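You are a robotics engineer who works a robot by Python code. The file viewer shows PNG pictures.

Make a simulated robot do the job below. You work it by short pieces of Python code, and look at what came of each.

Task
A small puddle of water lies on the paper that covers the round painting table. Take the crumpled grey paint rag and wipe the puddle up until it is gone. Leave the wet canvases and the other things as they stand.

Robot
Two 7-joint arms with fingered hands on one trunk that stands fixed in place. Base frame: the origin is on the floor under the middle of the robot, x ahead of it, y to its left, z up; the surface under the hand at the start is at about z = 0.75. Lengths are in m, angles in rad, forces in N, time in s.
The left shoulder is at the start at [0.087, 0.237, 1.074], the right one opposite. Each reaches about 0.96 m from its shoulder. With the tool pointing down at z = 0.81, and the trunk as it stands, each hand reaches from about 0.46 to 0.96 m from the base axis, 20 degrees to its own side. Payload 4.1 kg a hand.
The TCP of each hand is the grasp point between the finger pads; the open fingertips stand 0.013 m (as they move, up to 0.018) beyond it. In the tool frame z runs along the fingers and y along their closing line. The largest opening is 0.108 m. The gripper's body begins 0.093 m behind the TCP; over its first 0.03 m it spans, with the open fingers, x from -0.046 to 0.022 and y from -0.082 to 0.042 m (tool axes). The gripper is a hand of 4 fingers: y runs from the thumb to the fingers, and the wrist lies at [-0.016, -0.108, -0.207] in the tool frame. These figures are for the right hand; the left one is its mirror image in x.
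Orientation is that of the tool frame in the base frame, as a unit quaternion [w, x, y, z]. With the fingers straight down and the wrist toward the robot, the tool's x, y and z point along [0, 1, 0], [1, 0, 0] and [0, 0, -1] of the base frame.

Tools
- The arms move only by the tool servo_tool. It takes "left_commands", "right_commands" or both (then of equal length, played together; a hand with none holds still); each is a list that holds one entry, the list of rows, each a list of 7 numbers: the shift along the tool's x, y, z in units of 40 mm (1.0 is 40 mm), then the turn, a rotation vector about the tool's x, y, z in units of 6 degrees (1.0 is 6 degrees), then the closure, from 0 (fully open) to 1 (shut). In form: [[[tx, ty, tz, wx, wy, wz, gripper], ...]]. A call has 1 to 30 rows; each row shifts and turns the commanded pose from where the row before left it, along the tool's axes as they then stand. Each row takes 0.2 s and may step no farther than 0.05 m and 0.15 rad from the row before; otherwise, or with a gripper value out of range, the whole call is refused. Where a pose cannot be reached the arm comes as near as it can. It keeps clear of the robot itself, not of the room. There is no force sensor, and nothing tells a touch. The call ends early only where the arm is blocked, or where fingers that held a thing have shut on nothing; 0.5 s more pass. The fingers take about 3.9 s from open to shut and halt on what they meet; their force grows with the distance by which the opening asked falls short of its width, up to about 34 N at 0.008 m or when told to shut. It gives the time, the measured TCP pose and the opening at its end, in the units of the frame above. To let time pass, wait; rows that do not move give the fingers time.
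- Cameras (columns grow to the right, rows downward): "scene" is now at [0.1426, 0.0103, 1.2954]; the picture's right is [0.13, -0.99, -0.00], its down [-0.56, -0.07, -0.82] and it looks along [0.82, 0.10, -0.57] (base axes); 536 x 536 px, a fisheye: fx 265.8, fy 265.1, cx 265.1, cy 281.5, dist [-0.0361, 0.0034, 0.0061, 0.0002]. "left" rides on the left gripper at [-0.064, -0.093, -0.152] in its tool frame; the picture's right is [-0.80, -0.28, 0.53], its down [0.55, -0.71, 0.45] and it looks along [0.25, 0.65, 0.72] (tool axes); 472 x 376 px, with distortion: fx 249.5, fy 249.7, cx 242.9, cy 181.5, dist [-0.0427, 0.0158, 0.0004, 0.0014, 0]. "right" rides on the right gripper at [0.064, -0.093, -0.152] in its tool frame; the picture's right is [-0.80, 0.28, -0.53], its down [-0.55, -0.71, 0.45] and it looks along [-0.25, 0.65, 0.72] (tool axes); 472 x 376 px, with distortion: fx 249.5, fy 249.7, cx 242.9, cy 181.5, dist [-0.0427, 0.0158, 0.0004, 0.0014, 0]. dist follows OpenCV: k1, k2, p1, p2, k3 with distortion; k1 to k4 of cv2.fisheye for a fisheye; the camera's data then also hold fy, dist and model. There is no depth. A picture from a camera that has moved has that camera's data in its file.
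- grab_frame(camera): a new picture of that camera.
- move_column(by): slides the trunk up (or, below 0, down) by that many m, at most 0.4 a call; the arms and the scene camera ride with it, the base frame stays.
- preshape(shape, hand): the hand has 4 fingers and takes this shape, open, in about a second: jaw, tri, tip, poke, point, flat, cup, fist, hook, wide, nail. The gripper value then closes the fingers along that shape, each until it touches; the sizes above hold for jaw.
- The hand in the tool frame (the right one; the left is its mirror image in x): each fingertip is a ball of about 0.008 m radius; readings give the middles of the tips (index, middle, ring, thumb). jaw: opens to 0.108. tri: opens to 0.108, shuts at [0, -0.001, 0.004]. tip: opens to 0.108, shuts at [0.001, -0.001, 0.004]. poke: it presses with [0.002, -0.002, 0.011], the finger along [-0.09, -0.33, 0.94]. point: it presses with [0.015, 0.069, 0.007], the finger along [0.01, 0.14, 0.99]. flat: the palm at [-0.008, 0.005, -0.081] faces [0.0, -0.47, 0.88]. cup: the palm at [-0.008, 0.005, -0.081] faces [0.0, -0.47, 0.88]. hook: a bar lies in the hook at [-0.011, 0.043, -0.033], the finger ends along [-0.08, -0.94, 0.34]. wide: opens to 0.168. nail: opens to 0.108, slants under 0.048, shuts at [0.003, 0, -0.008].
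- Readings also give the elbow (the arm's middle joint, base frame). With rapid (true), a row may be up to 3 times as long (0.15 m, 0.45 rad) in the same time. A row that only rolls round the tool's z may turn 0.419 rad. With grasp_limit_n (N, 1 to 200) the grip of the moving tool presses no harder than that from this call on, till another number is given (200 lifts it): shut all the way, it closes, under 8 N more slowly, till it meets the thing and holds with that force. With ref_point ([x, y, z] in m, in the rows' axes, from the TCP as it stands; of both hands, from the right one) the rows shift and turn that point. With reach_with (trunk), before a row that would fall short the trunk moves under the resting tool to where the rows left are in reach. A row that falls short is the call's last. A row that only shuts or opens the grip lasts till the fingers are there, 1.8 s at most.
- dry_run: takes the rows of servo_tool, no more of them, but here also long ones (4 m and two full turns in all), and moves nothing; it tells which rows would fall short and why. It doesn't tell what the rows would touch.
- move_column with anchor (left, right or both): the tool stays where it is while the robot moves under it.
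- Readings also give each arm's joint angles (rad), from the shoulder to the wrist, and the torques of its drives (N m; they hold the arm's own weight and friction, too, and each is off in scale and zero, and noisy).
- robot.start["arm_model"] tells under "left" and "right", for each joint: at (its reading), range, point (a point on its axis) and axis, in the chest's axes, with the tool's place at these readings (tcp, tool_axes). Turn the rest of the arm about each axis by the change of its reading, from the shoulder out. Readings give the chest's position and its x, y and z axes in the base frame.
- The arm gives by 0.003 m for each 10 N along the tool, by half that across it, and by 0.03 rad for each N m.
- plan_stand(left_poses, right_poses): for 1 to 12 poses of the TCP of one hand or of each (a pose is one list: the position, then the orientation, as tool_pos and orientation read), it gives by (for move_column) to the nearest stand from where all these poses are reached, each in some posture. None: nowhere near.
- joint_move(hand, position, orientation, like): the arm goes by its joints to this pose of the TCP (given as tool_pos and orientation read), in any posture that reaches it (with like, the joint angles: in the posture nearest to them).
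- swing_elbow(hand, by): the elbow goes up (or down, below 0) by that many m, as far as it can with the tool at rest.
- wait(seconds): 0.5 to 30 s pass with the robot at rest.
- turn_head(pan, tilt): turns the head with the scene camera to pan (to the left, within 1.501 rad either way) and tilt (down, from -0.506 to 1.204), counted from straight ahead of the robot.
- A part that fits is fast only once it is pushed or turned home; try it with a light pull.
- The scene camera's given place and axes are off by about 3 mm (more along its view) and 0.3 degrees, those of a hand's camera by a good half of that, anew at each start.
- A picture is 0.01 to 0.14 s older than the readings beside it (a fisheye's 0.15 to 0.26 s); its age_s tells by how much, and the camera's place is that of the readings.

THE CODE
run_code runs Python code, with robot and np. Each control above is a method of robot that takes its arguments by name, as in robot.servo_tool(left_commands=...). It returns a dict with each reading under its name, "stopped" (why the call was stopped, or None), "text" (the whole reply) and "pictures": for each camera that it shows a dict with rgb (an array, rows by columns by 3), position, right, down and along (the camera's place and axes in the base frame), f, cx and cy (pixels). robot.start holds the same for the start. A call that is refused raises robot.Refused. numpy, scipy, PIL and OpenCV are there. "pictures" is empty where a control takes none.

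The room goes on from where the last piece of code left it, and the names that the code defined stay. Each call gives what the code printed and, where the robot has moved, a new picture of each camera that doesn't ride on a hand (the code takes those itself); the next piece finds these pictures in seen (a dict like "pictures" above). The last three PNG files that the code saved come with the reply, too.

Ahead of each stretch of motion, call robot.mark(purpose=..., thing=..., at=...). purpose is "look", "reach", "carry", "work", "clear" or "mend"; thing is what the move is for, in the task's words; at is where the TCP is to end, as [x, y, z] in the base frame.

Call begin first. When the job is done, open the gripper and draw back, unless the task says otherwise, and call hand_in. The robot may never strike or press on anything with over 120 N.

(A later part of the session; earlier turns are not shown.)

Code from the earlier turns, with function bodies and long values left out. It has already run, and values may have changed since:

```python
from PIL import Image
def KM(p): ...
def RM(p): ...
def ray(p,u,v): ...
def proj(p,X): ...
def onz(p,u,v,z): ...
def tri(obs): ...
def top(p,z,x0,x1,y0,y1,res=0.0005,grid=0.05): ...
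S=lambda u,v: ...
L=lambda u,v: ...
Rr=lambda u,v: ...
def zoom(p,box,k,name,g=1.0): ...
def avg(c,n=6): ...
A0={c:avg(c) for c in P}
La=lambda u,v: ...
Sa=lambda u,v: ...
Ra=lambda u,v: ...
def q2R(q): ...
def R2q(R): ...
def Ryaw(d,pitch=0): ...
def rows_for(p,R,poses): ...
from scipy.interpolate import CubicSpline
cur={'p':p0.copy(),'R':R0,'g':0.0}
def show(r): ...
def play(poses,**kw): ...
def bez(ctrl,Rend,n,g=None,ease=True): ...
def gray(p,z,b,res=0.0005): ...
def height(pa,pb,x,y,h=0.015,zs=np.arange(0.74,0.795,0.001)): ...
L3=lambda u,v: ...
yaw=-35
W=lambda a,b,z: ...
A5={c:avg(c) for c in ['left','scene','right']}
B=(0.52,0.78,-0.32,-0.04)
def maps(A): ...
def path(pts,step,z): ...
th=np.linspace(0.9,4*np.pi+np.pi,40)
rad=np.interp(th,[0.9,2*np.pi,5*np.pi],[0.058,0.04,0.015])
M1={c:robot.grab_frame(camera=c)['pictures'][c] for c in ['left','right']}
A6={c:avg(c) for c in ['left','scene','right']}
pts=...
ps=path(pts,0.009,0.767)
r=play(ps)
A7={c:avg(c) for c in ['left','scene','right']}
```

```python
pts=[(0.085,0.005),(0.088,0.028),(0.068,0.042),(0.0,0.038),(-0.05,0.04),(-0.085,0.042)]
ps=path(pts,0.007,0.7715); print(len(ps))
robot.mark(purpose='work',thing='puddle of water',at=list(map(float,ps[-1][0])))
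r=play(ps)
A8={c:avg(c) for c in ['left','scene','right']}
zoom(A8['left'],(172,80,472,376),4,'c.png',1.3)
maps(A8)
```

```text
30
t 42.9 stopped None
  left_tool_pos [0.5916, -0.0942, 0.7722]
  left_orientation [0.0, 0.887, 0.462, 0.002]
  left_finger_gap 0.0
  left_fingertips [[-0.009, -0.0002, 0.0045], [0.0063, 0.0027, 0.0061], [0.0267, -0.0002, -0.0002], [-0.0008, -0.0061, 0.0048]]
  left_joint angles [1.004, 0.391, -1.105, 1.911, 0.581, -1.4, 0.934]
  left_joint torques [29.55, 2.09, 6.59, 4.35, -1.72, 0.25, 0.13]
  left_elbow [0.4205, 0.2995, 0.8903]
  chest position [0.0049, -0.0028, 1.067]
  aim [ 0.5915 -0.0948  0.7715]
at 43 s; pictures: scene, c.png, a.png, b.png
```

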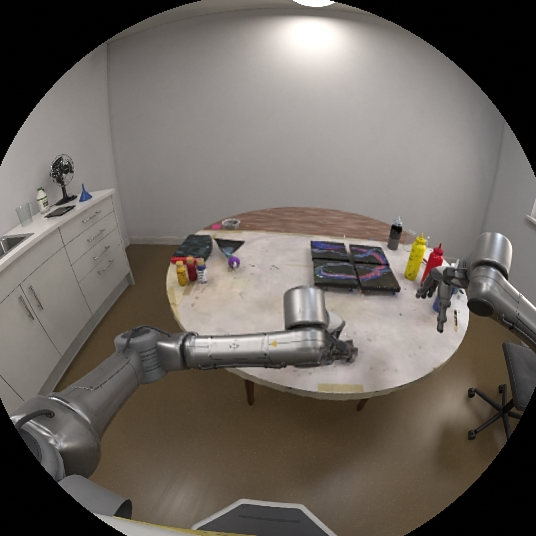

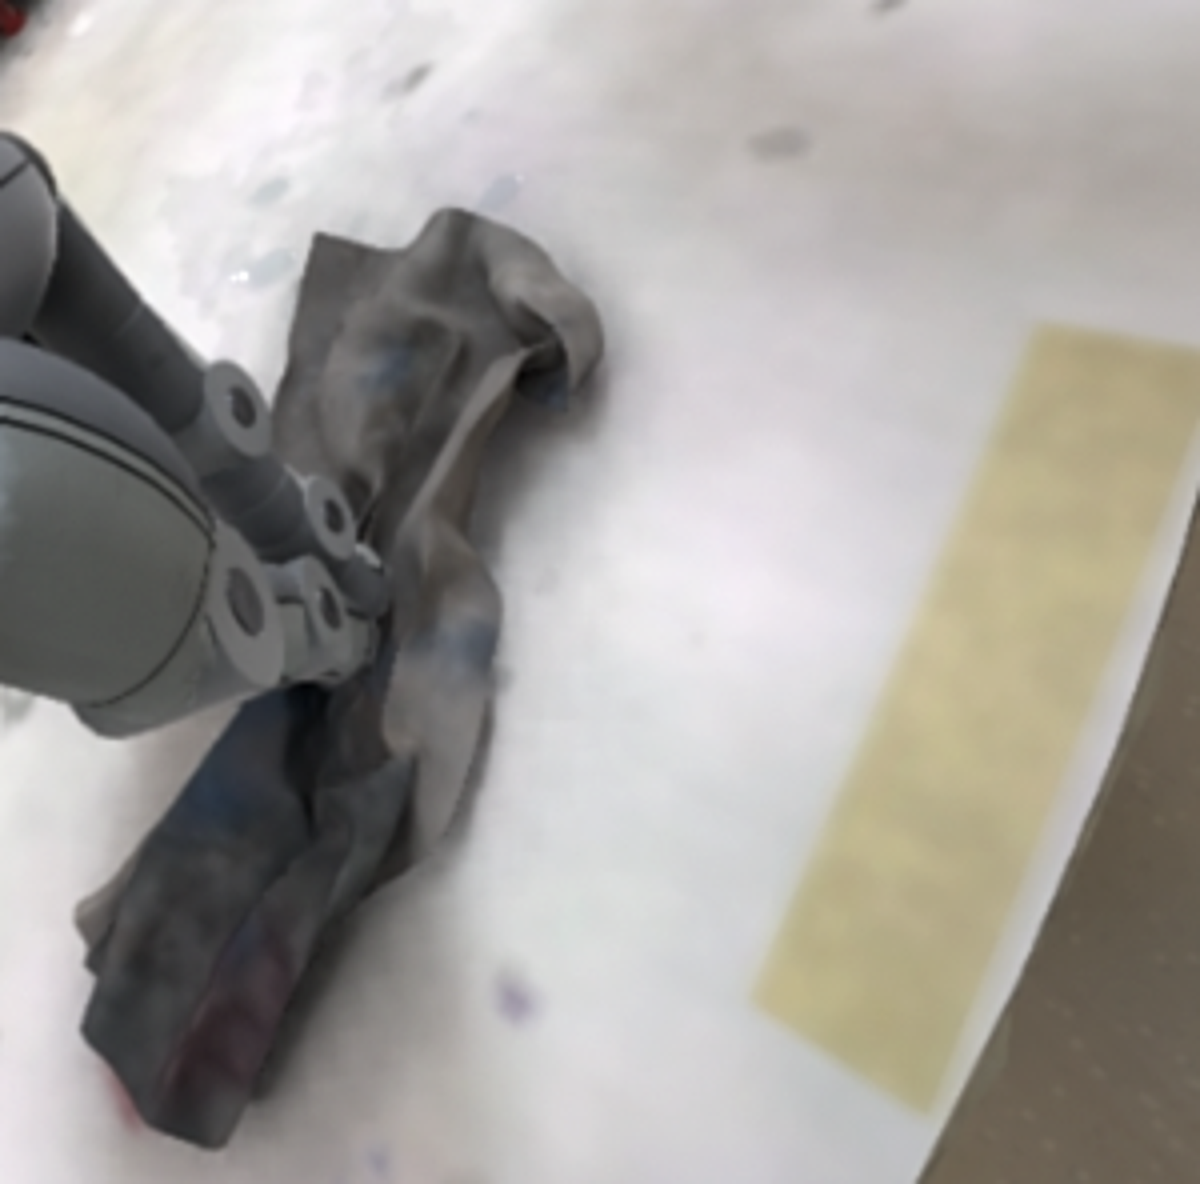

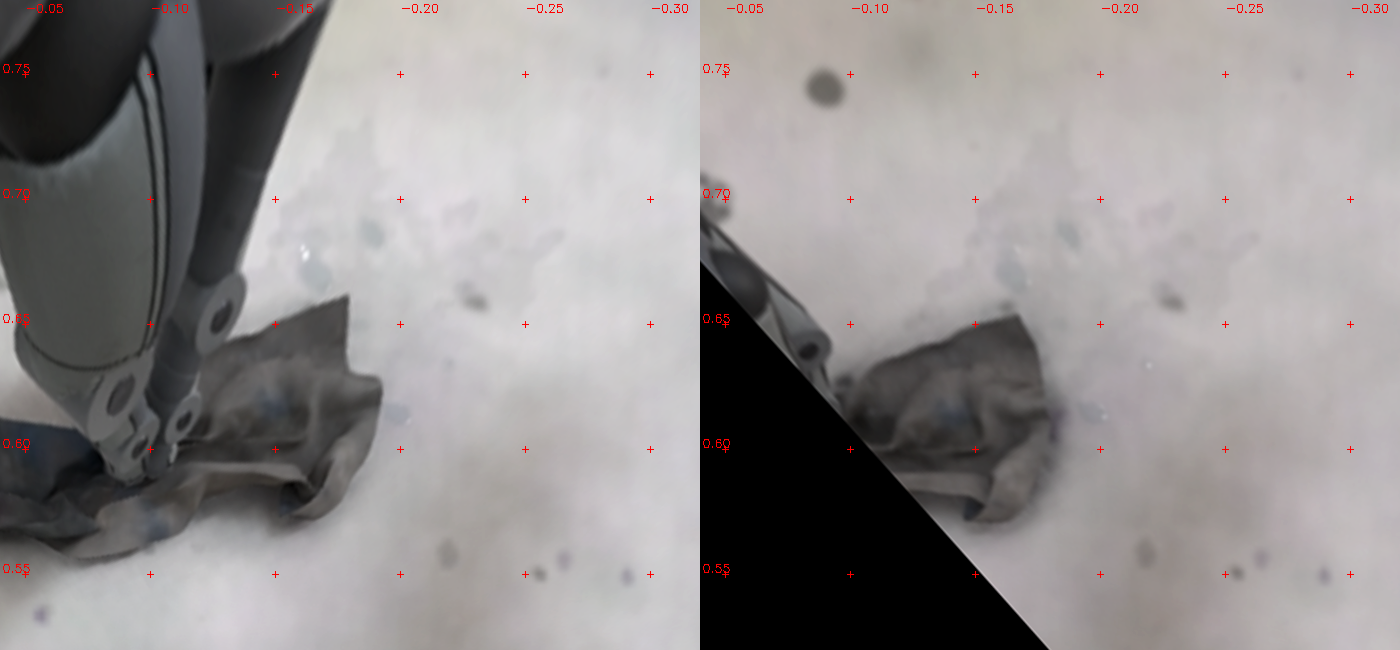

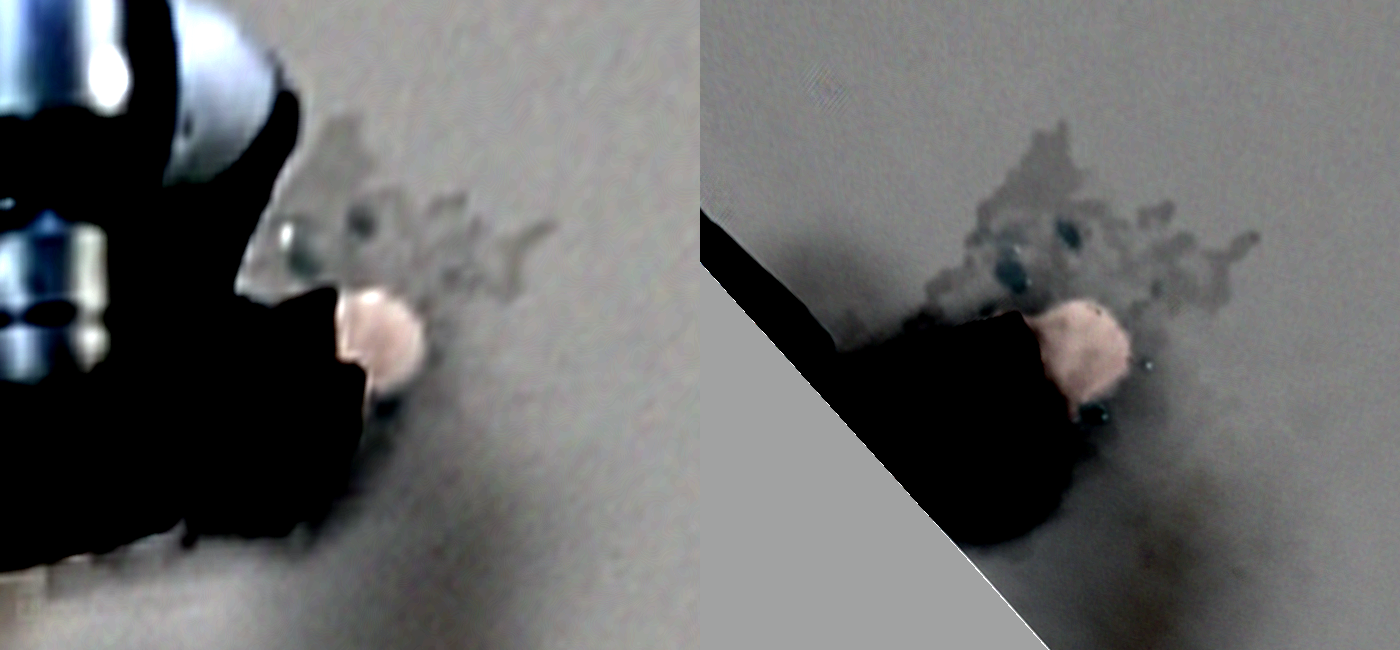

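```python
pts=[(-0.085,0.042),(-0.075,0.005),(-0.04,-0.025),(0.0,-0.04),(0.04,-0.04),(0.066,-0.015),(0.05,0.012),(0.015,0.02),(-0.04,0.02),(-0.09,0.04)]
ps=path(pts,0.0066,0.770); print(len(ps))
robot.mark(purpose='work',thing='puddle of water',at=list(map(float,ps[-1][0])))
r=play(ps[:30]); M2={c:robot.grab_frame(camera=c)['pictures'][c] for c in ['left','right']}
if not r['stopped']: r=play(ps[30:60])
A9={c:avg(c) for c in ['left','scene','right']}
Image.fromarray(np.vstack([np.hstack([M['left']['rgb'],M['right']['rgb']]) for M in (M2,A9)])).resize((1416,1128),Image.BICUBIC).save('c.png')
maps(A9)
```

```text
59
t 49.5 stopped None
  left_tool_pos [0.6743, -0.2318, 0.7706]
  left_orientation [-0.001, 0.887, 0.462, 0.001]
  left_finger_gap 0.0
  left_fingertips [[-0.009, -0.0002, 0.0045], [0.0063, 0.0027, 0.0061], [0.0267, -0.0002, -0.0002], [-0.0008, -0.0061, 0.0048]]
  left_joint angles [1.223, 0.038, -1.117, 1.26, 0.656, -1.187, 0.817]
  left_joint torques [32.66, 2.94, 5.38, 4.7, -1.88, 0.43, 0.1]
  left_elbow [0.4378, 0.1465, 0.9371]
  chest position [0.0045, -0.003, 1.0657]
  aim [ 0.6736 -0.2339  0.77  ]
t 55.8 stopped None
  left_tool_pos [0.5858, -0.091, 0.7696]
  left_orientation [0.0, 0.887, 0.462, 0.001]
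  left_finger_gap 0.0
  left_fingertips [[-0.009, -0.0002, 0.0045], [0.0063, 0.0027, 0.0061], [0.0267, -0.0002, -0.0002], [-0.0008, -0.0061, 0.0048]]
  left_joint angles [0.995, 0.396, -1.11, 1.93, 0.572, -1.407, 0.942]
  left_joint torques [29.57, 1.8, 6.47, 4.3, -1.73, 0.28, 0.18]
  left_elbow [0.4177, 0.301, 0.8899]
  chest position [0.0036, -0.0019, 1.0665]
  aim [ 0.5862 -0.0936  0.77  ]
at 56 s; pictures: scene, c.png, a.png, b.png
```

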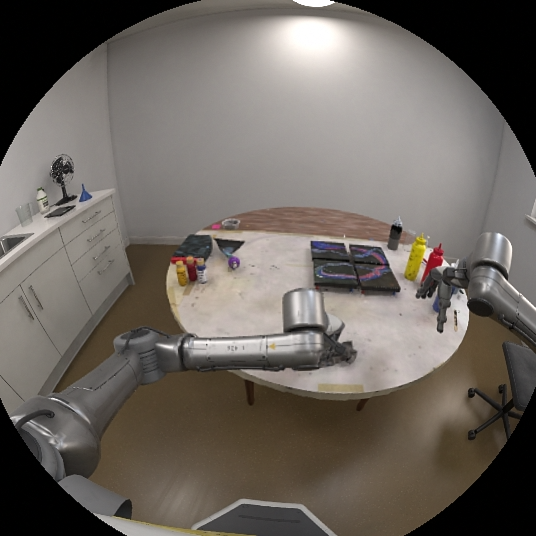

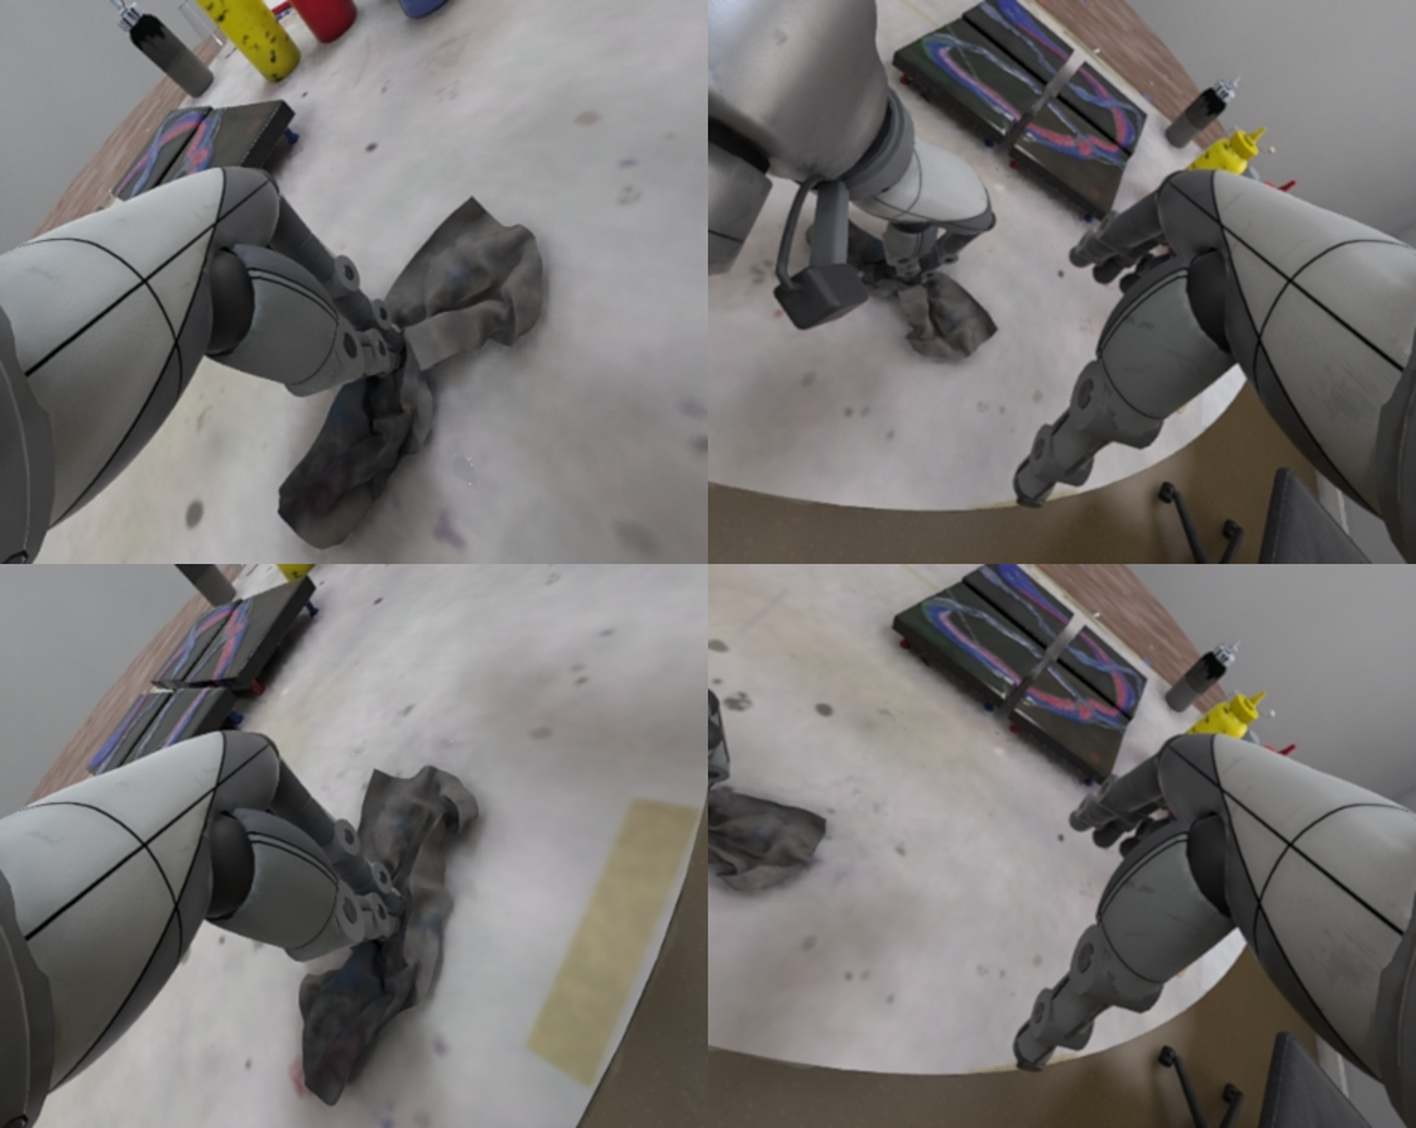

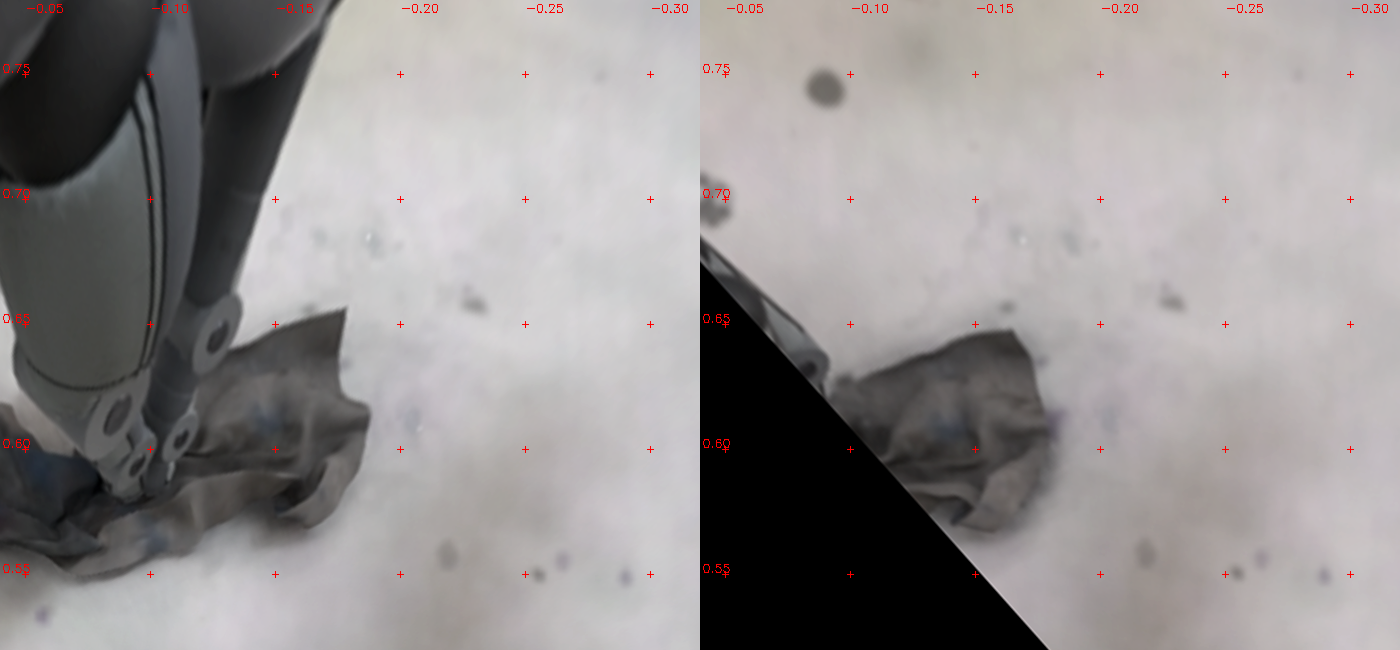

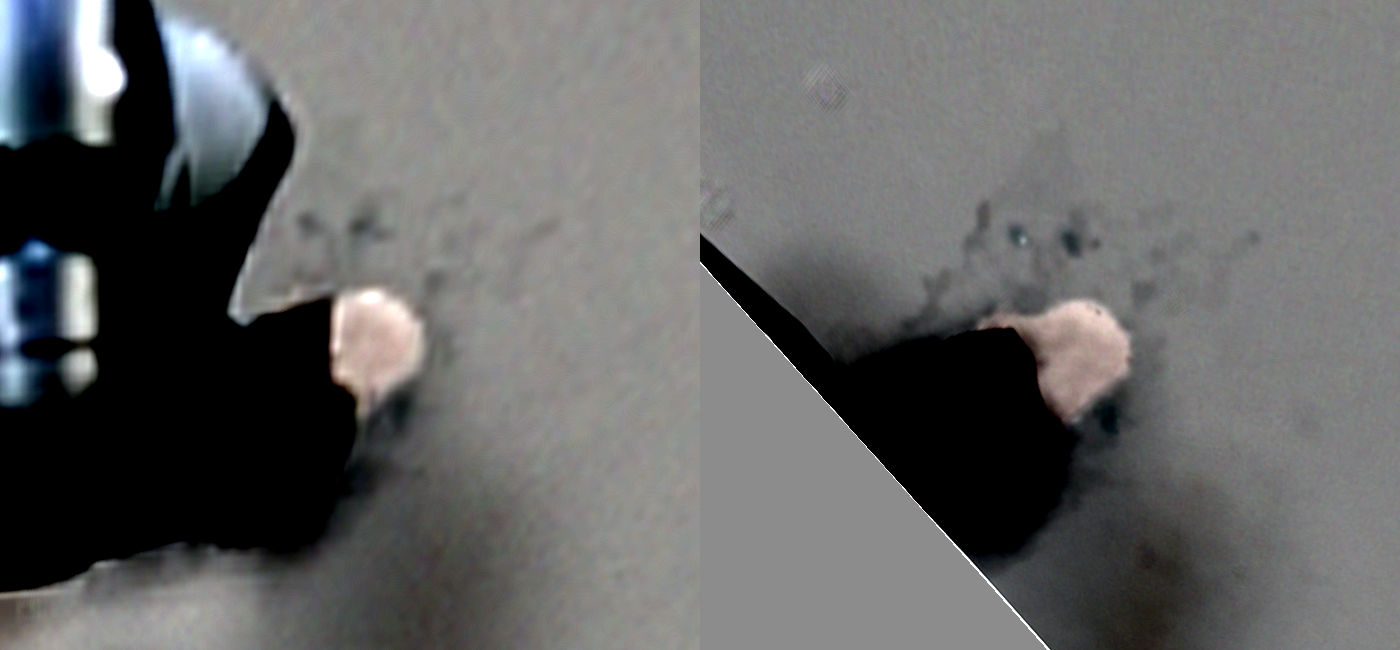

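```python
pts=[(-0.09,0.04),(-0.06,0.02),(-0.005,0.012),(0.03,-0.016),(0.065,-0.018),(0.072,0.03),(0.05,0.07),(0.01,0.078),(-0.02,0.09)]
ps=path(pts,0.0062,0.7695); print(len(ps))
robot.mark(purpose='work',thing='puddle of water',at=list(map(float,ps[-1][0])))
r=play(ps[:30]); M3={c:avg(c,3) for c in ['left','right','scene']}
if not r['stopped']: r=play(ps[30:60])
A10={c:avg(c) for c in ['left','scene','right']}
maps(M3); Image.open('b.png').save('c.png')
maps(A10)
```

```text
56
t 62.4 stopped None
  left_tool_pos [0.691, -0.2277, 0.7686]
  left_orientation [-0.001, 0.887, 0.462, 0.001]
  left_finger_gap 0.0
  left_fingertips [[-0.009, -0.0002, 0.0045], [0.0063, 0.0027, 0.0061], [0.0267, -0.0002, -0.0002], [-0.0008, -0.0061, 0.0048]]
  left_joint angles [1.237, 0.038, -1.112, 1.201, 0.682, -1.148, 0.777]
  left_joint torques [33.36, 3.05, 5.72, 5.4, -1.81, 0.43, 0.11]
  left_elbow [0.4379, 0.1424, 0.943]
  chest position [0.004, -0.0018, 1.0678]
  aim [ 0.6904 -0.227   0.7695]
t 68.2 stopped None
  left_tool_pos [0.6716, -0.0915, 0.7697]
  left_orientation [0.0, 0.887, 0.462, 0.002]
  left_finger_gap 0.0
  left_fingertips [[-0.009, -0.0002, 0.0045], [0.0063, 0.0027, 0.0061], [0.0267, -0.0002, -0.0002], [-0.0008, -0.0061, 0.0048]]
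  left_joint angles [1.072, 0.363, -1.068, 1.646, 0.674, -1.25, 0.782]
  left_joint torques [31.84, 3.7, 7.06, 4.78, -1.65, 0.47, 0.24]
  left_elbow [0.4329, 0.283, 0.9158]
  chest position [0.0047, -0.0015, 1.0667]
  aim [ 0.6722 -0.0928  0.7695]
at 68 s; pictures: scene, c.png, a.png, b.png
```

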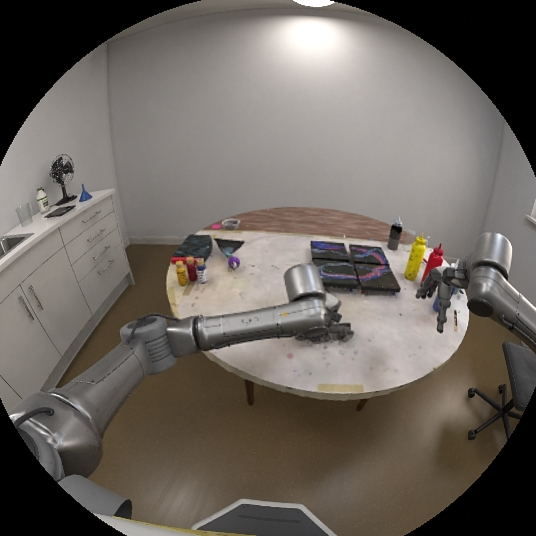

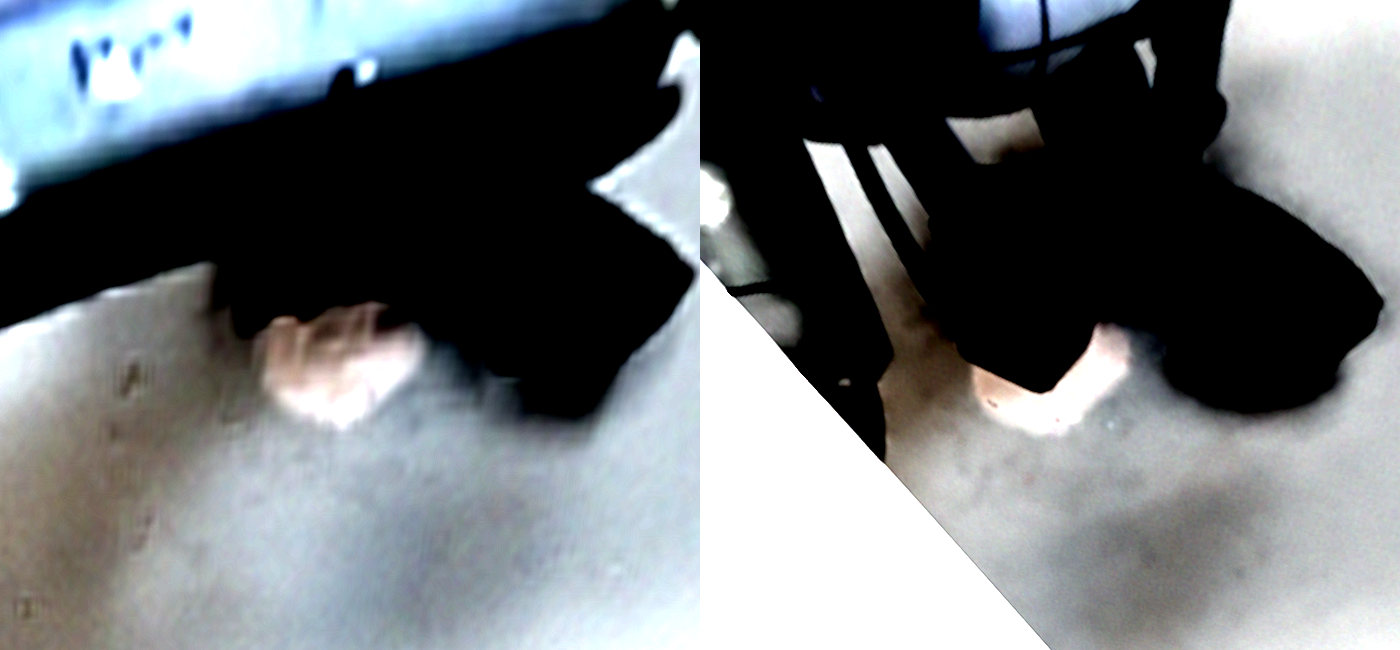

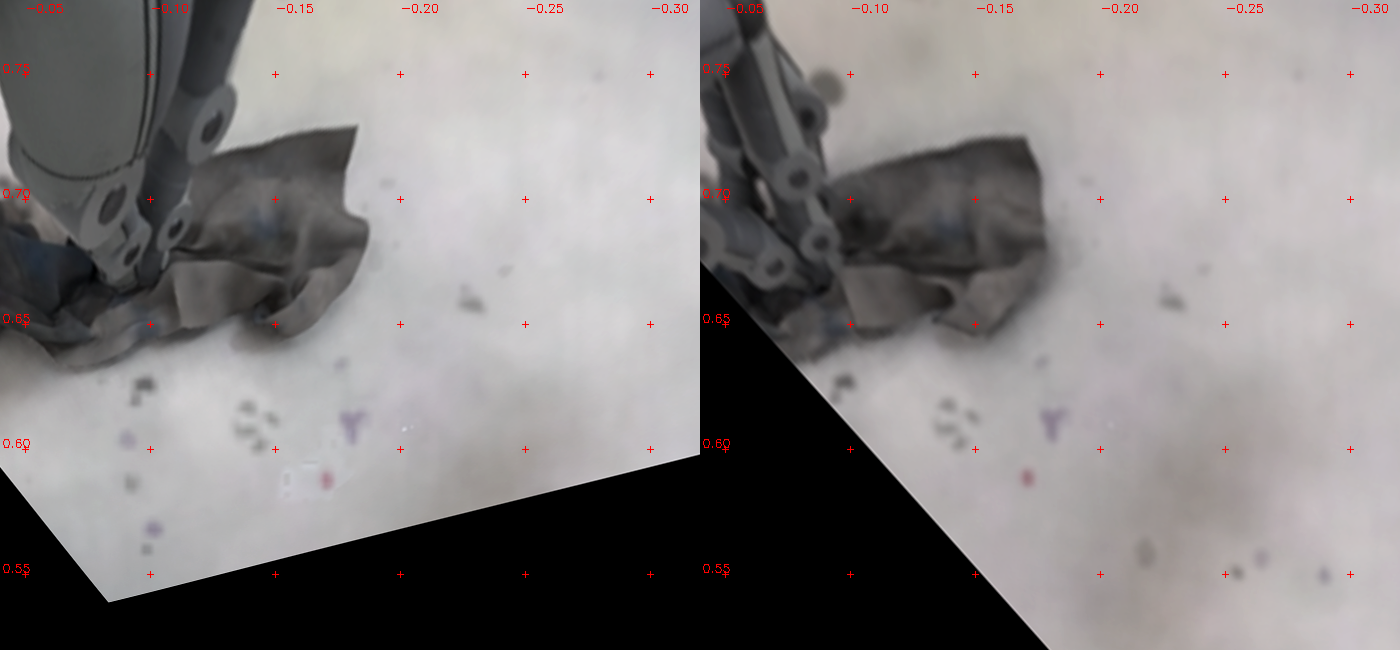

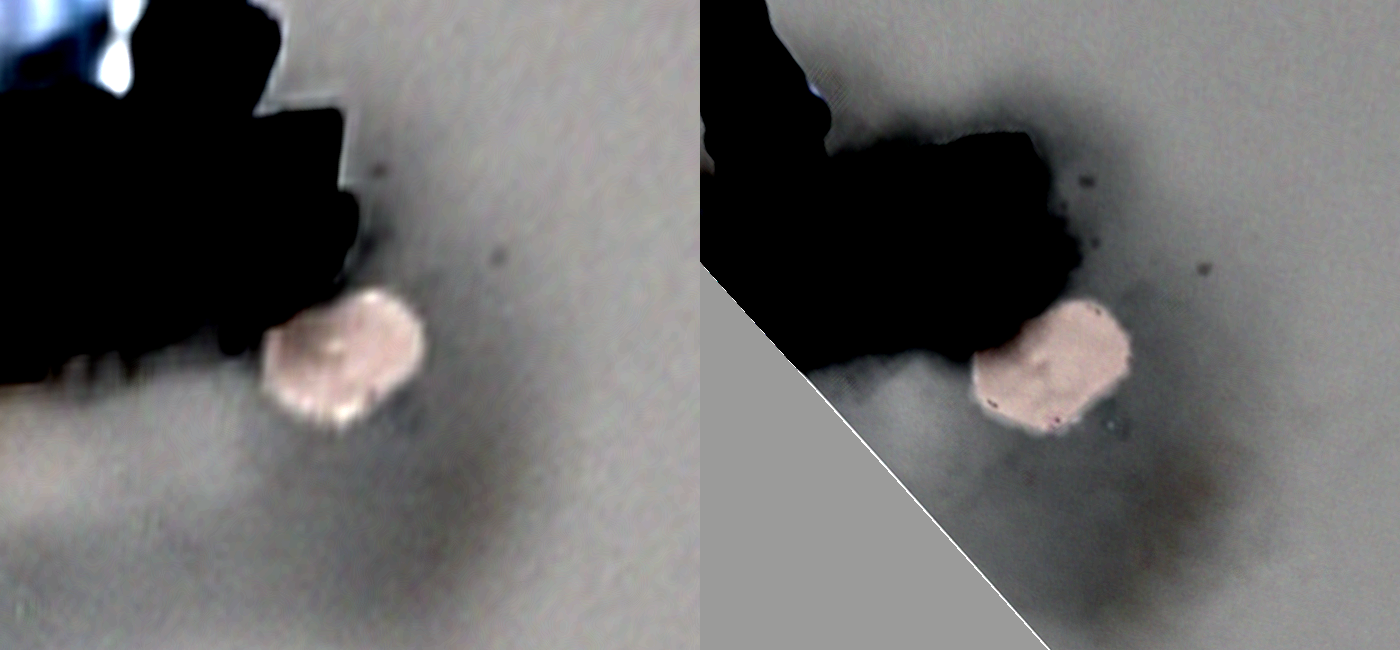

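```python
pts=[(-0.02,0.09),(-0.048,0.05),(-0.052,0.005),(-0.025,-0.016),(0.02,-0.012),(0.052,0.012),(0.05,0.06)]
ps=path(pts,0.0062,0.769); print(len(ps))
robot.mark(purpose='work',thing='puddle of water',at=list(map(float,ps[-1][0])))
r=play(ps[:17])
if not r['stopped']: r=play(ps[17:47])
if not r['stopped']:
    robot.mark(purpose='carry',thing='crumpled grey paint rag',at=[0.785,0.139,0.774])
    r=play(bez([cur['p']+[0,0.01,0.08],[0.745,0.02,0.845]],Ryaw(-12),9))
A11={c:avg(c) for c in ['left','scene','right']}
zoom(A11['left'],(0,0,472,376),2,'c.png',1.2)
B=(0.50,0.80,-0.32,-0.02)
maps(A11)
```

```text
44
t 72.2 stopped None
  left_tool_pos [0.597, -0.1504, 0.7688]
  left_orientation [-0.001, 0.886, 0.463, 0.001]
  left_finger_gap 0.0
  left_fingertips [[-0.009, -0.0002, 0.0045], [0.0063, 0.0027, 0.0061], [0.0267, -0.0002, -0.0002], [-0.0008, -0.0061, 0.0048]]
  left_joint angles [1.058, 0.26, -1.131, 1.766, 0.564, -1.386, 0.951]
  left_joint torques [29.21, 2.34, 5.84, 5.34, -1.93, 0.44, 0.14]
  left_elbow [0.4267, 0.2456, 0.9]
  chest position [0.0045, -0.0017, 1.0668]
  aim [ 0.5972 -0.1521  0.769 ]
t 78.3 stopped None
  left_tool_pos [0.712, -0.1561, 0.7694]
  left_orientation [-0.001, 0.887, 0.462, 0.002]
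  left_finger_gap 0.0
  left_fingertips [[-0.009, -0.0002, 0.0045], [0.0063, 0.0027, 0.0061], [0.0267, -0.0002, -0.0002], [-0.0008, -0.0061, 0.0048]]
  left_joint angles [1.185, 0.188, -1.086, 1.33, 0.714, -1.154, 0.721]
  left_joint torques [34.35, 2.54, 6.43, 4.0, -1.41, 0.38, 0.07]
  left_elbow [0.4443, 0.2068, 0.9363]
  chest position [0.0048, -0.0019, 1.0666]
  aim [ 0.7124 -0.1575  0.769 ]
t 80.7 stopped None
  left_tool_pos [0.7471, 0.0211, 0.8454]
  left_orientation [-0.001, 0.777, 0.629, 0.0]
  left_finger_gap 0.0
  left_fingertips [[-0.009, -0.0002, 0.0045], [0.0063, 0.0027, 0.0061], [0.0267, -0.0002, -0.0002], [-0.0008, -0.0061, 0.0048]]
  left_joint angles [1.141, 0.49, -0.937, 1.602, 0.693, -1.429, 0.956]
  left_joint torques [35.17, 4.7, 6.86, 3.92, -1.83, 0.36, 0.03]
  left_elbow [0.4442, 0.3225, 0.9568]
  chest position [0.0048, -0.0011, 1.0669]
  aim [0.745 0.02  0.845]
at 81 s; pictures: scene, c.png, a.png, b.png
```

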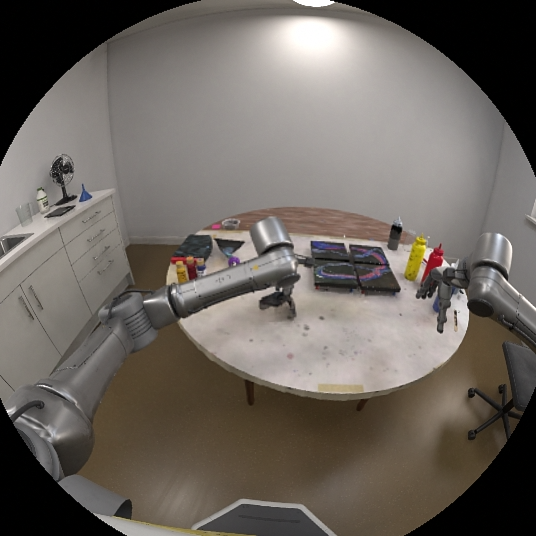

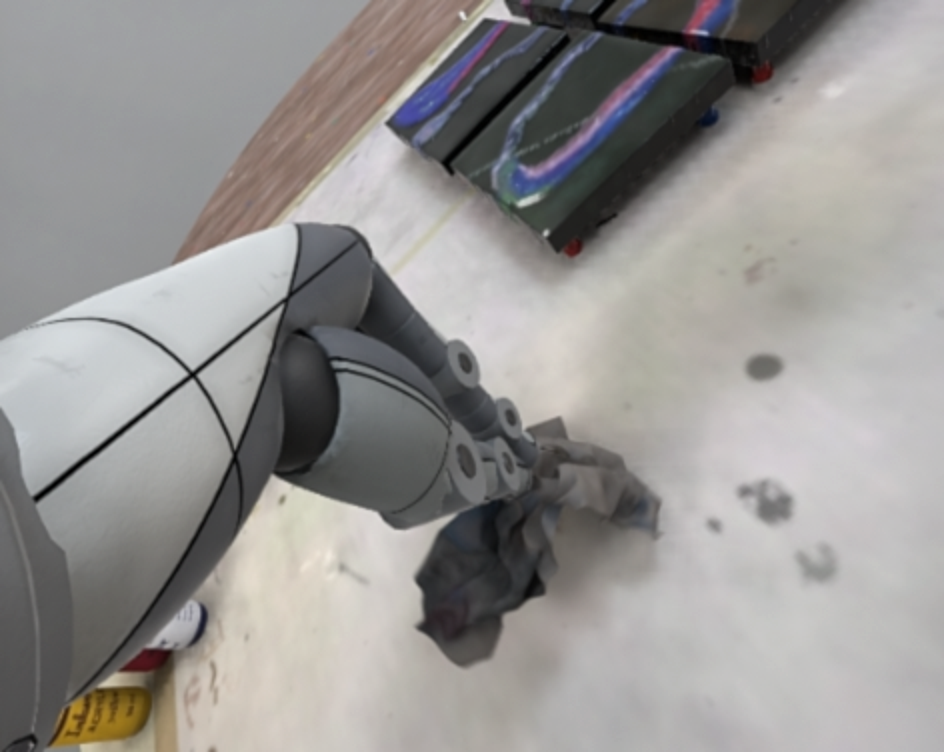

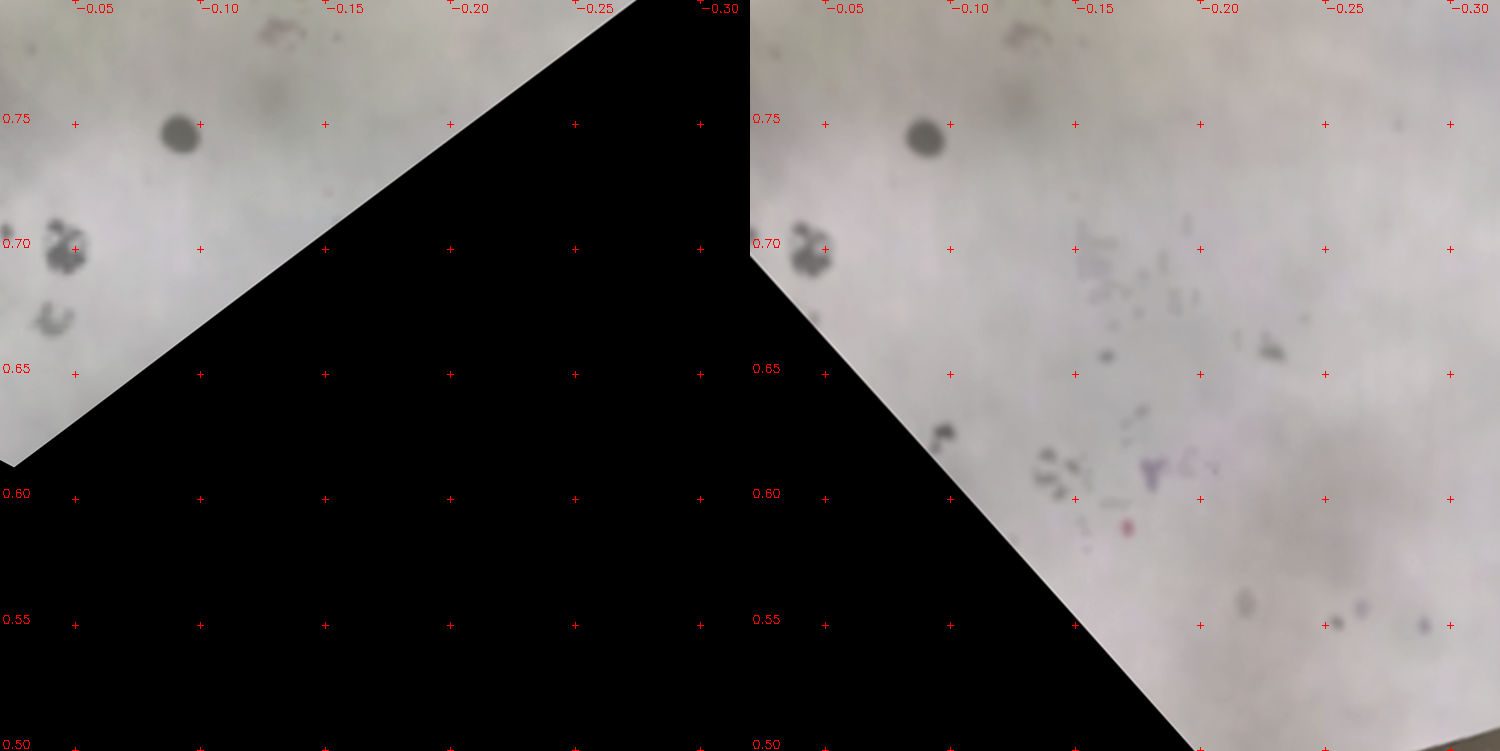

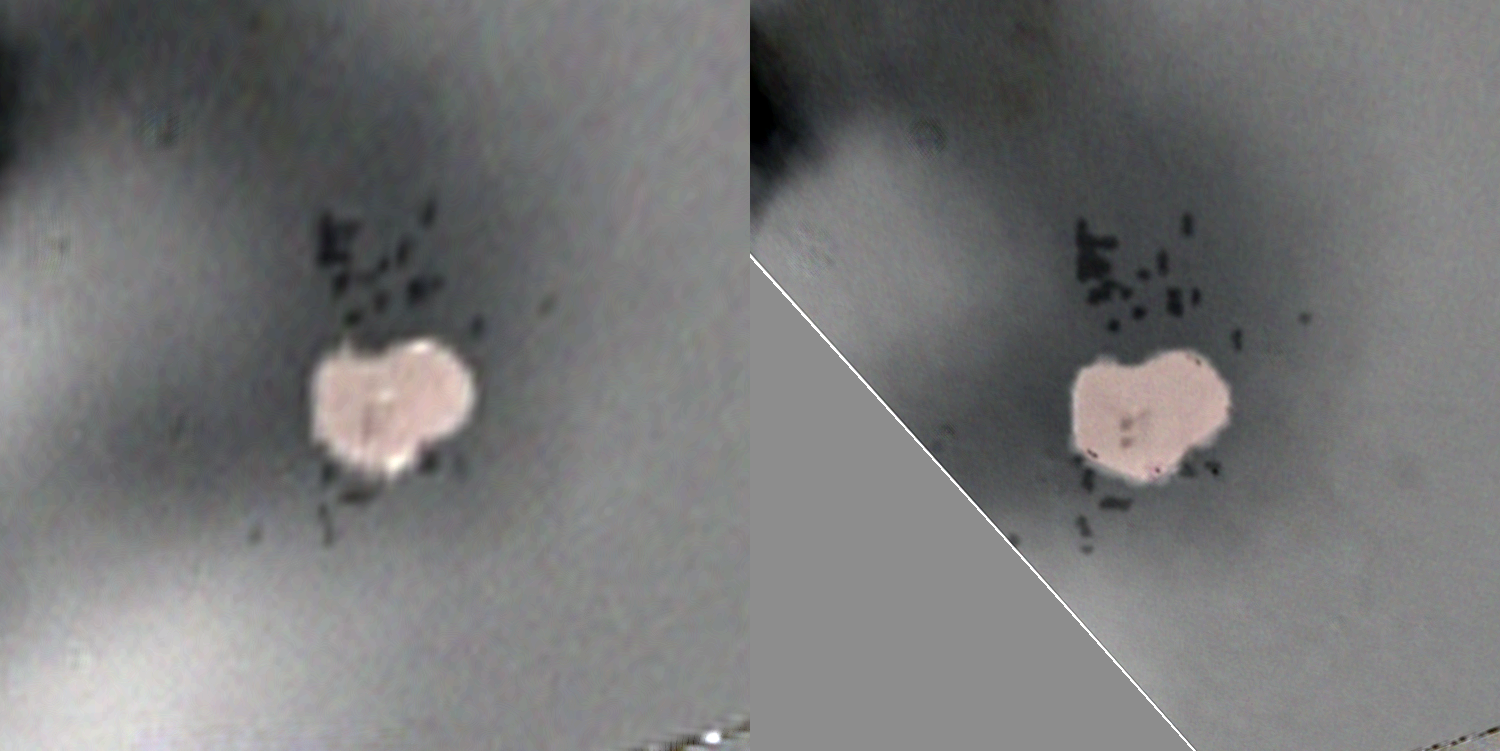

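```python
robot.mark(purpose='carry',thing='crumpled grey paint rag',at=[0.785,0.142,0.777])
r=play(bez([[0.775,0.095,0.835],[0.785,0.142,0.777]],Ryaw(5),8))
robot.mark(purpose='clear',thing='crumpled grey paint rag',at=[0.66,0.17,0.93])
r=play([(cur['p'],cur['R'],0.5)])
A12={c:robot.grab_frame(camera=c)['pictures'][c] for c in ['left']}
r=play(bez([[0.785,0.142,0.87],[0.76,0.147,0.92],[0.66,0.17,0.93]],Ryaw(0),10,g=0.0))
A13={c:avg(c) for c in ['left','scene','right']}
maps(A13)
Image.fromarray(np.hstack([A12['left']['rgb'],A13['left']['rgb']])).resize((1416,564),Image.BICUBIC).save('c.png')
```

```text
t 83.5 stopped None
  left_tool_pos [0.7872, 0.1447, 0.7782]
  left_orientation [-0.001, 0.676, 0.737, -0.001]
  left_finger_gap 0.0
  left_fingertips [[-0.0097, 0.0011, 0.0039], [0.0063, 0.0027, 0.0061], [0.0267, -0.0002, -0.0002], [-0.0008, -0.0049, 0.0039]]
  left_joint angles [1.016, 0.583, -0.923, 1.487, 0.581, -1.358, 1.068]
  left_joint torques [34.25, 5.99, 5.7, 4.22, -1.83, 0.23, 0.15]
  left_elbow [0.4152, 0.3693, 0.9297]
  chest position [0.0056, -0.0004, 1.0671]
  aim [0.785 0.142 0.777]
t 84.6 stopped None
  left_tool_pos [0.787, 0.1443, 0.778]
  left_orientation [-0.001, 0.676, 0.737, 0.0]
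  left_finger_gap 0.0536
  left_fingertips [[-0.0089, 0.0334, 0.004], [0.0096, 0.036, 0.0038], [0.028, 0.0348, 0.001], [0.0033, -0.0345, 0.002]]
  left_joint angles [1.014, 0.583, -0.923, 1.487, 0.579, -1.358, 1.068]
  left_joint torques [34.85, 6.86, 5.49, 4.56, -1.86, 0.32, 0.16]
  left_elbow [0.4152, 0.3693, 0.9297]
  chest position [0.0056, -0.0004, 1.0671]
  aim [0.785 0.142 0.777]
t 87.1 stopped None
  left_tool_pos [0.6594, 0.1715, 0.9315]
  left_orientation [0.002, 0.707, 0.707, 0.0]
  left_finger_gap 0.1021
  left_fingertips [[-0.0084, 0.0578, 0.004], [0.01, 0.059, 0.0041], [0.028, 0.0623, 0.0006], [0.0067, -0.0591, 0.002]]
  left_joint angles [1.026, 0.826, -0.71, 2.075, 0.82, -1.74, 1.131]
  left_joint torques [29.86, 6.68, 6.64, 3.02, -1.87, 0.16, 0.13]
  left_elbow [0.3941, 0.4468, 0.9769]
  chest position [0.0036, -0.0012, 1.0662]
  aim [0.66 0.17 0.93]
at 87 s; pictures: scene, a.png, b.png, c.png
```

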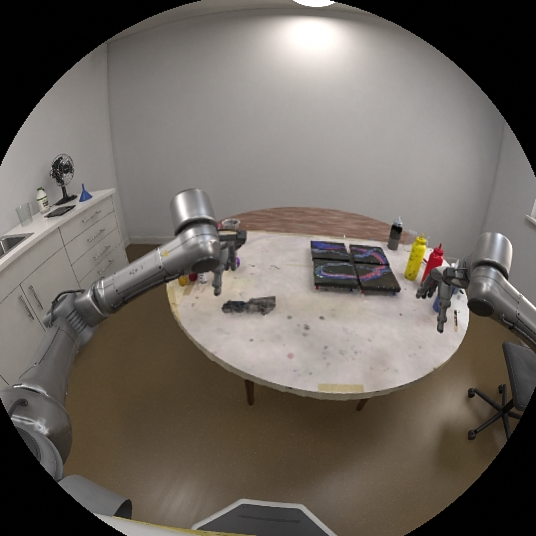

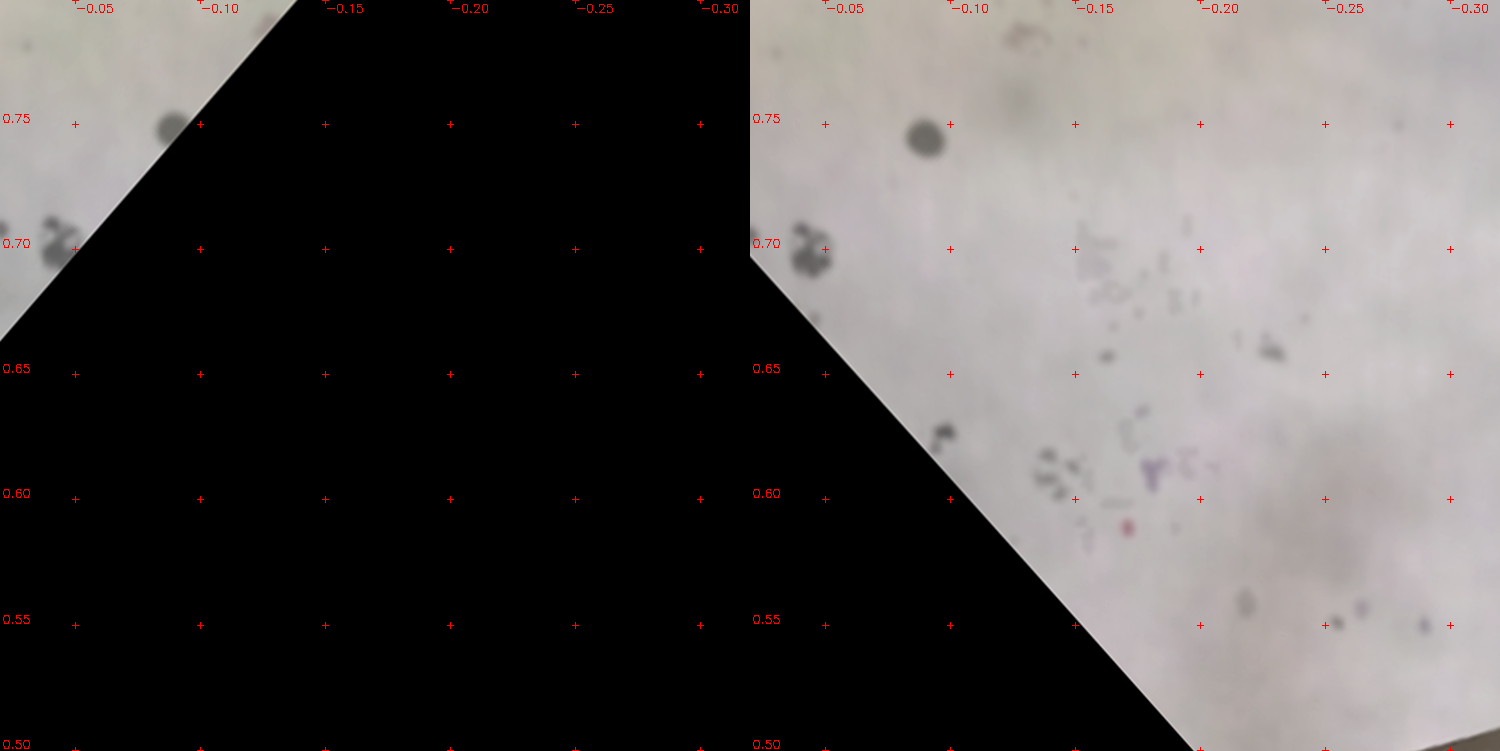

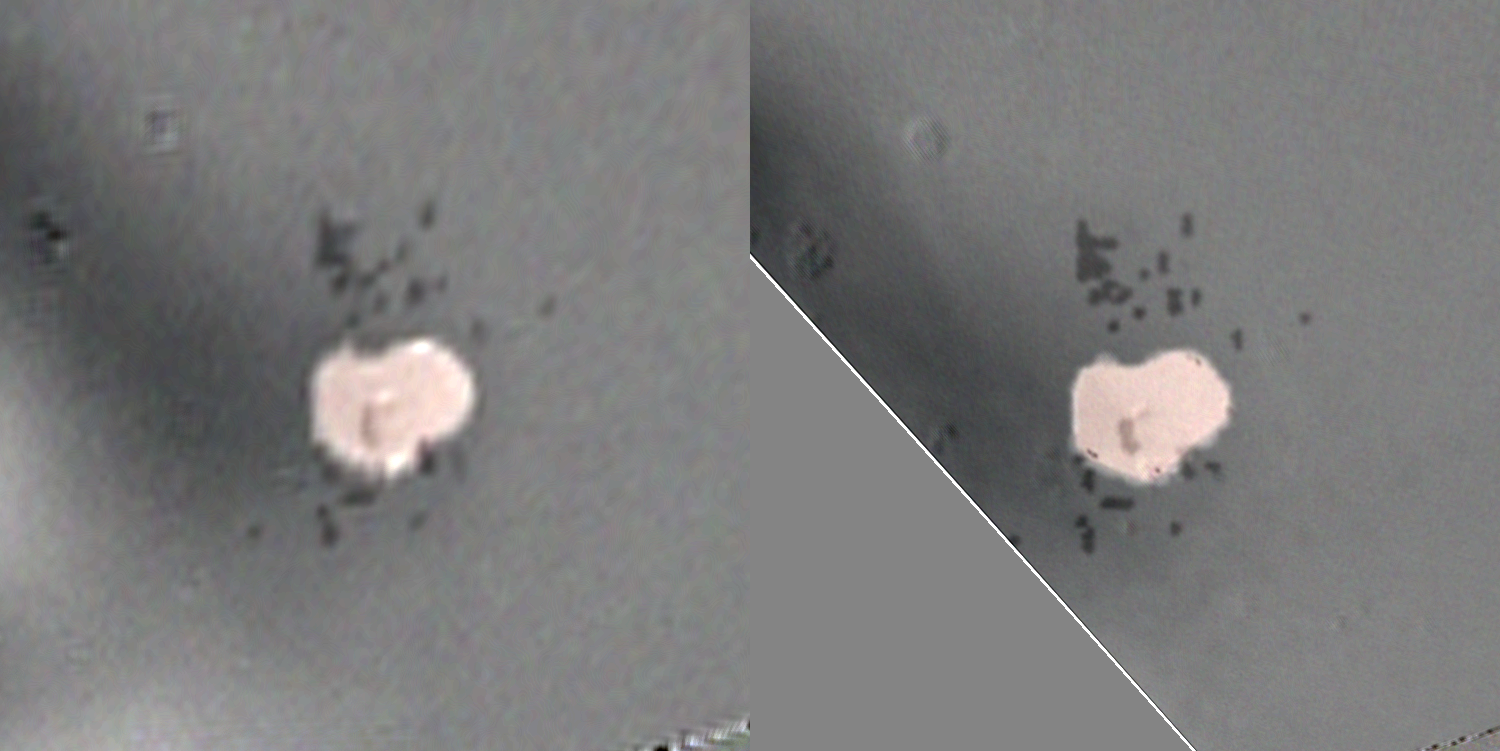

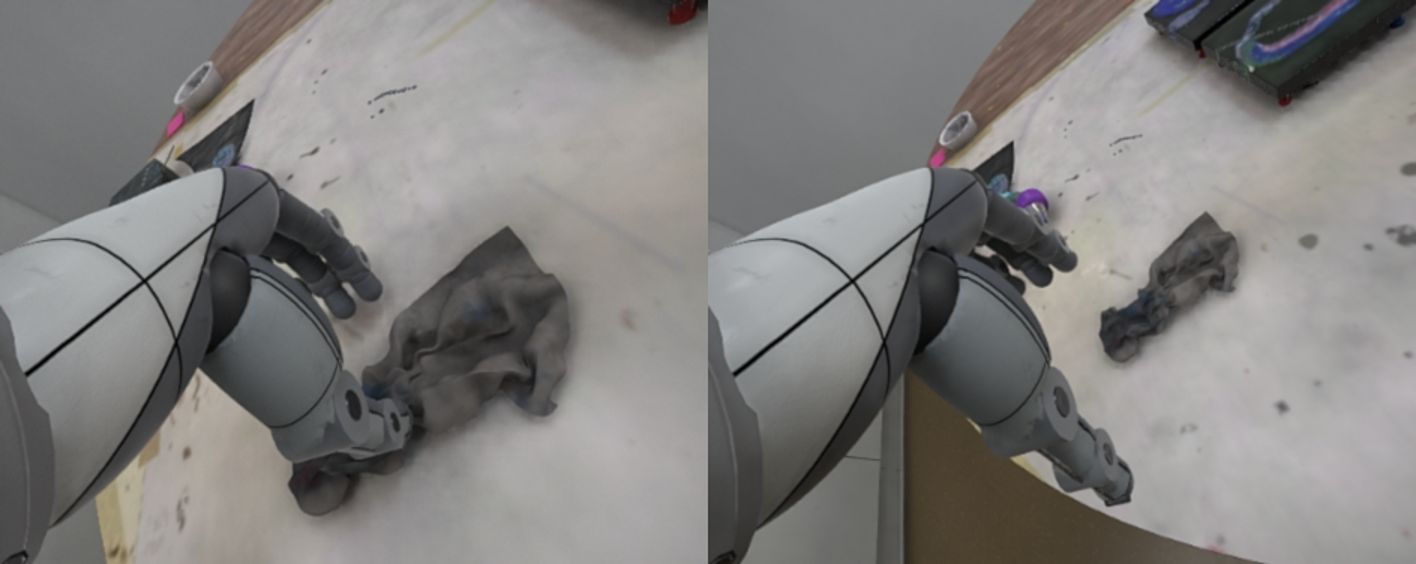

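```python
r=robot.wait(seconds=15)
A14={c:avg(c,10) for c in ['left','scene','right']}
maps(A14)
Image.fromarray(np.clip(np.hstack([A0['right']['rgb'][80:260,0:180],A14['right']['rgb'][80:260,0:180]])*1.2,0,255).astype(np.uint8)).resize((1440,720),Image.BICUBIC).save('c.png')
```

```text
at 102 s; pictures: scene, a.png, b.png, c.png
```

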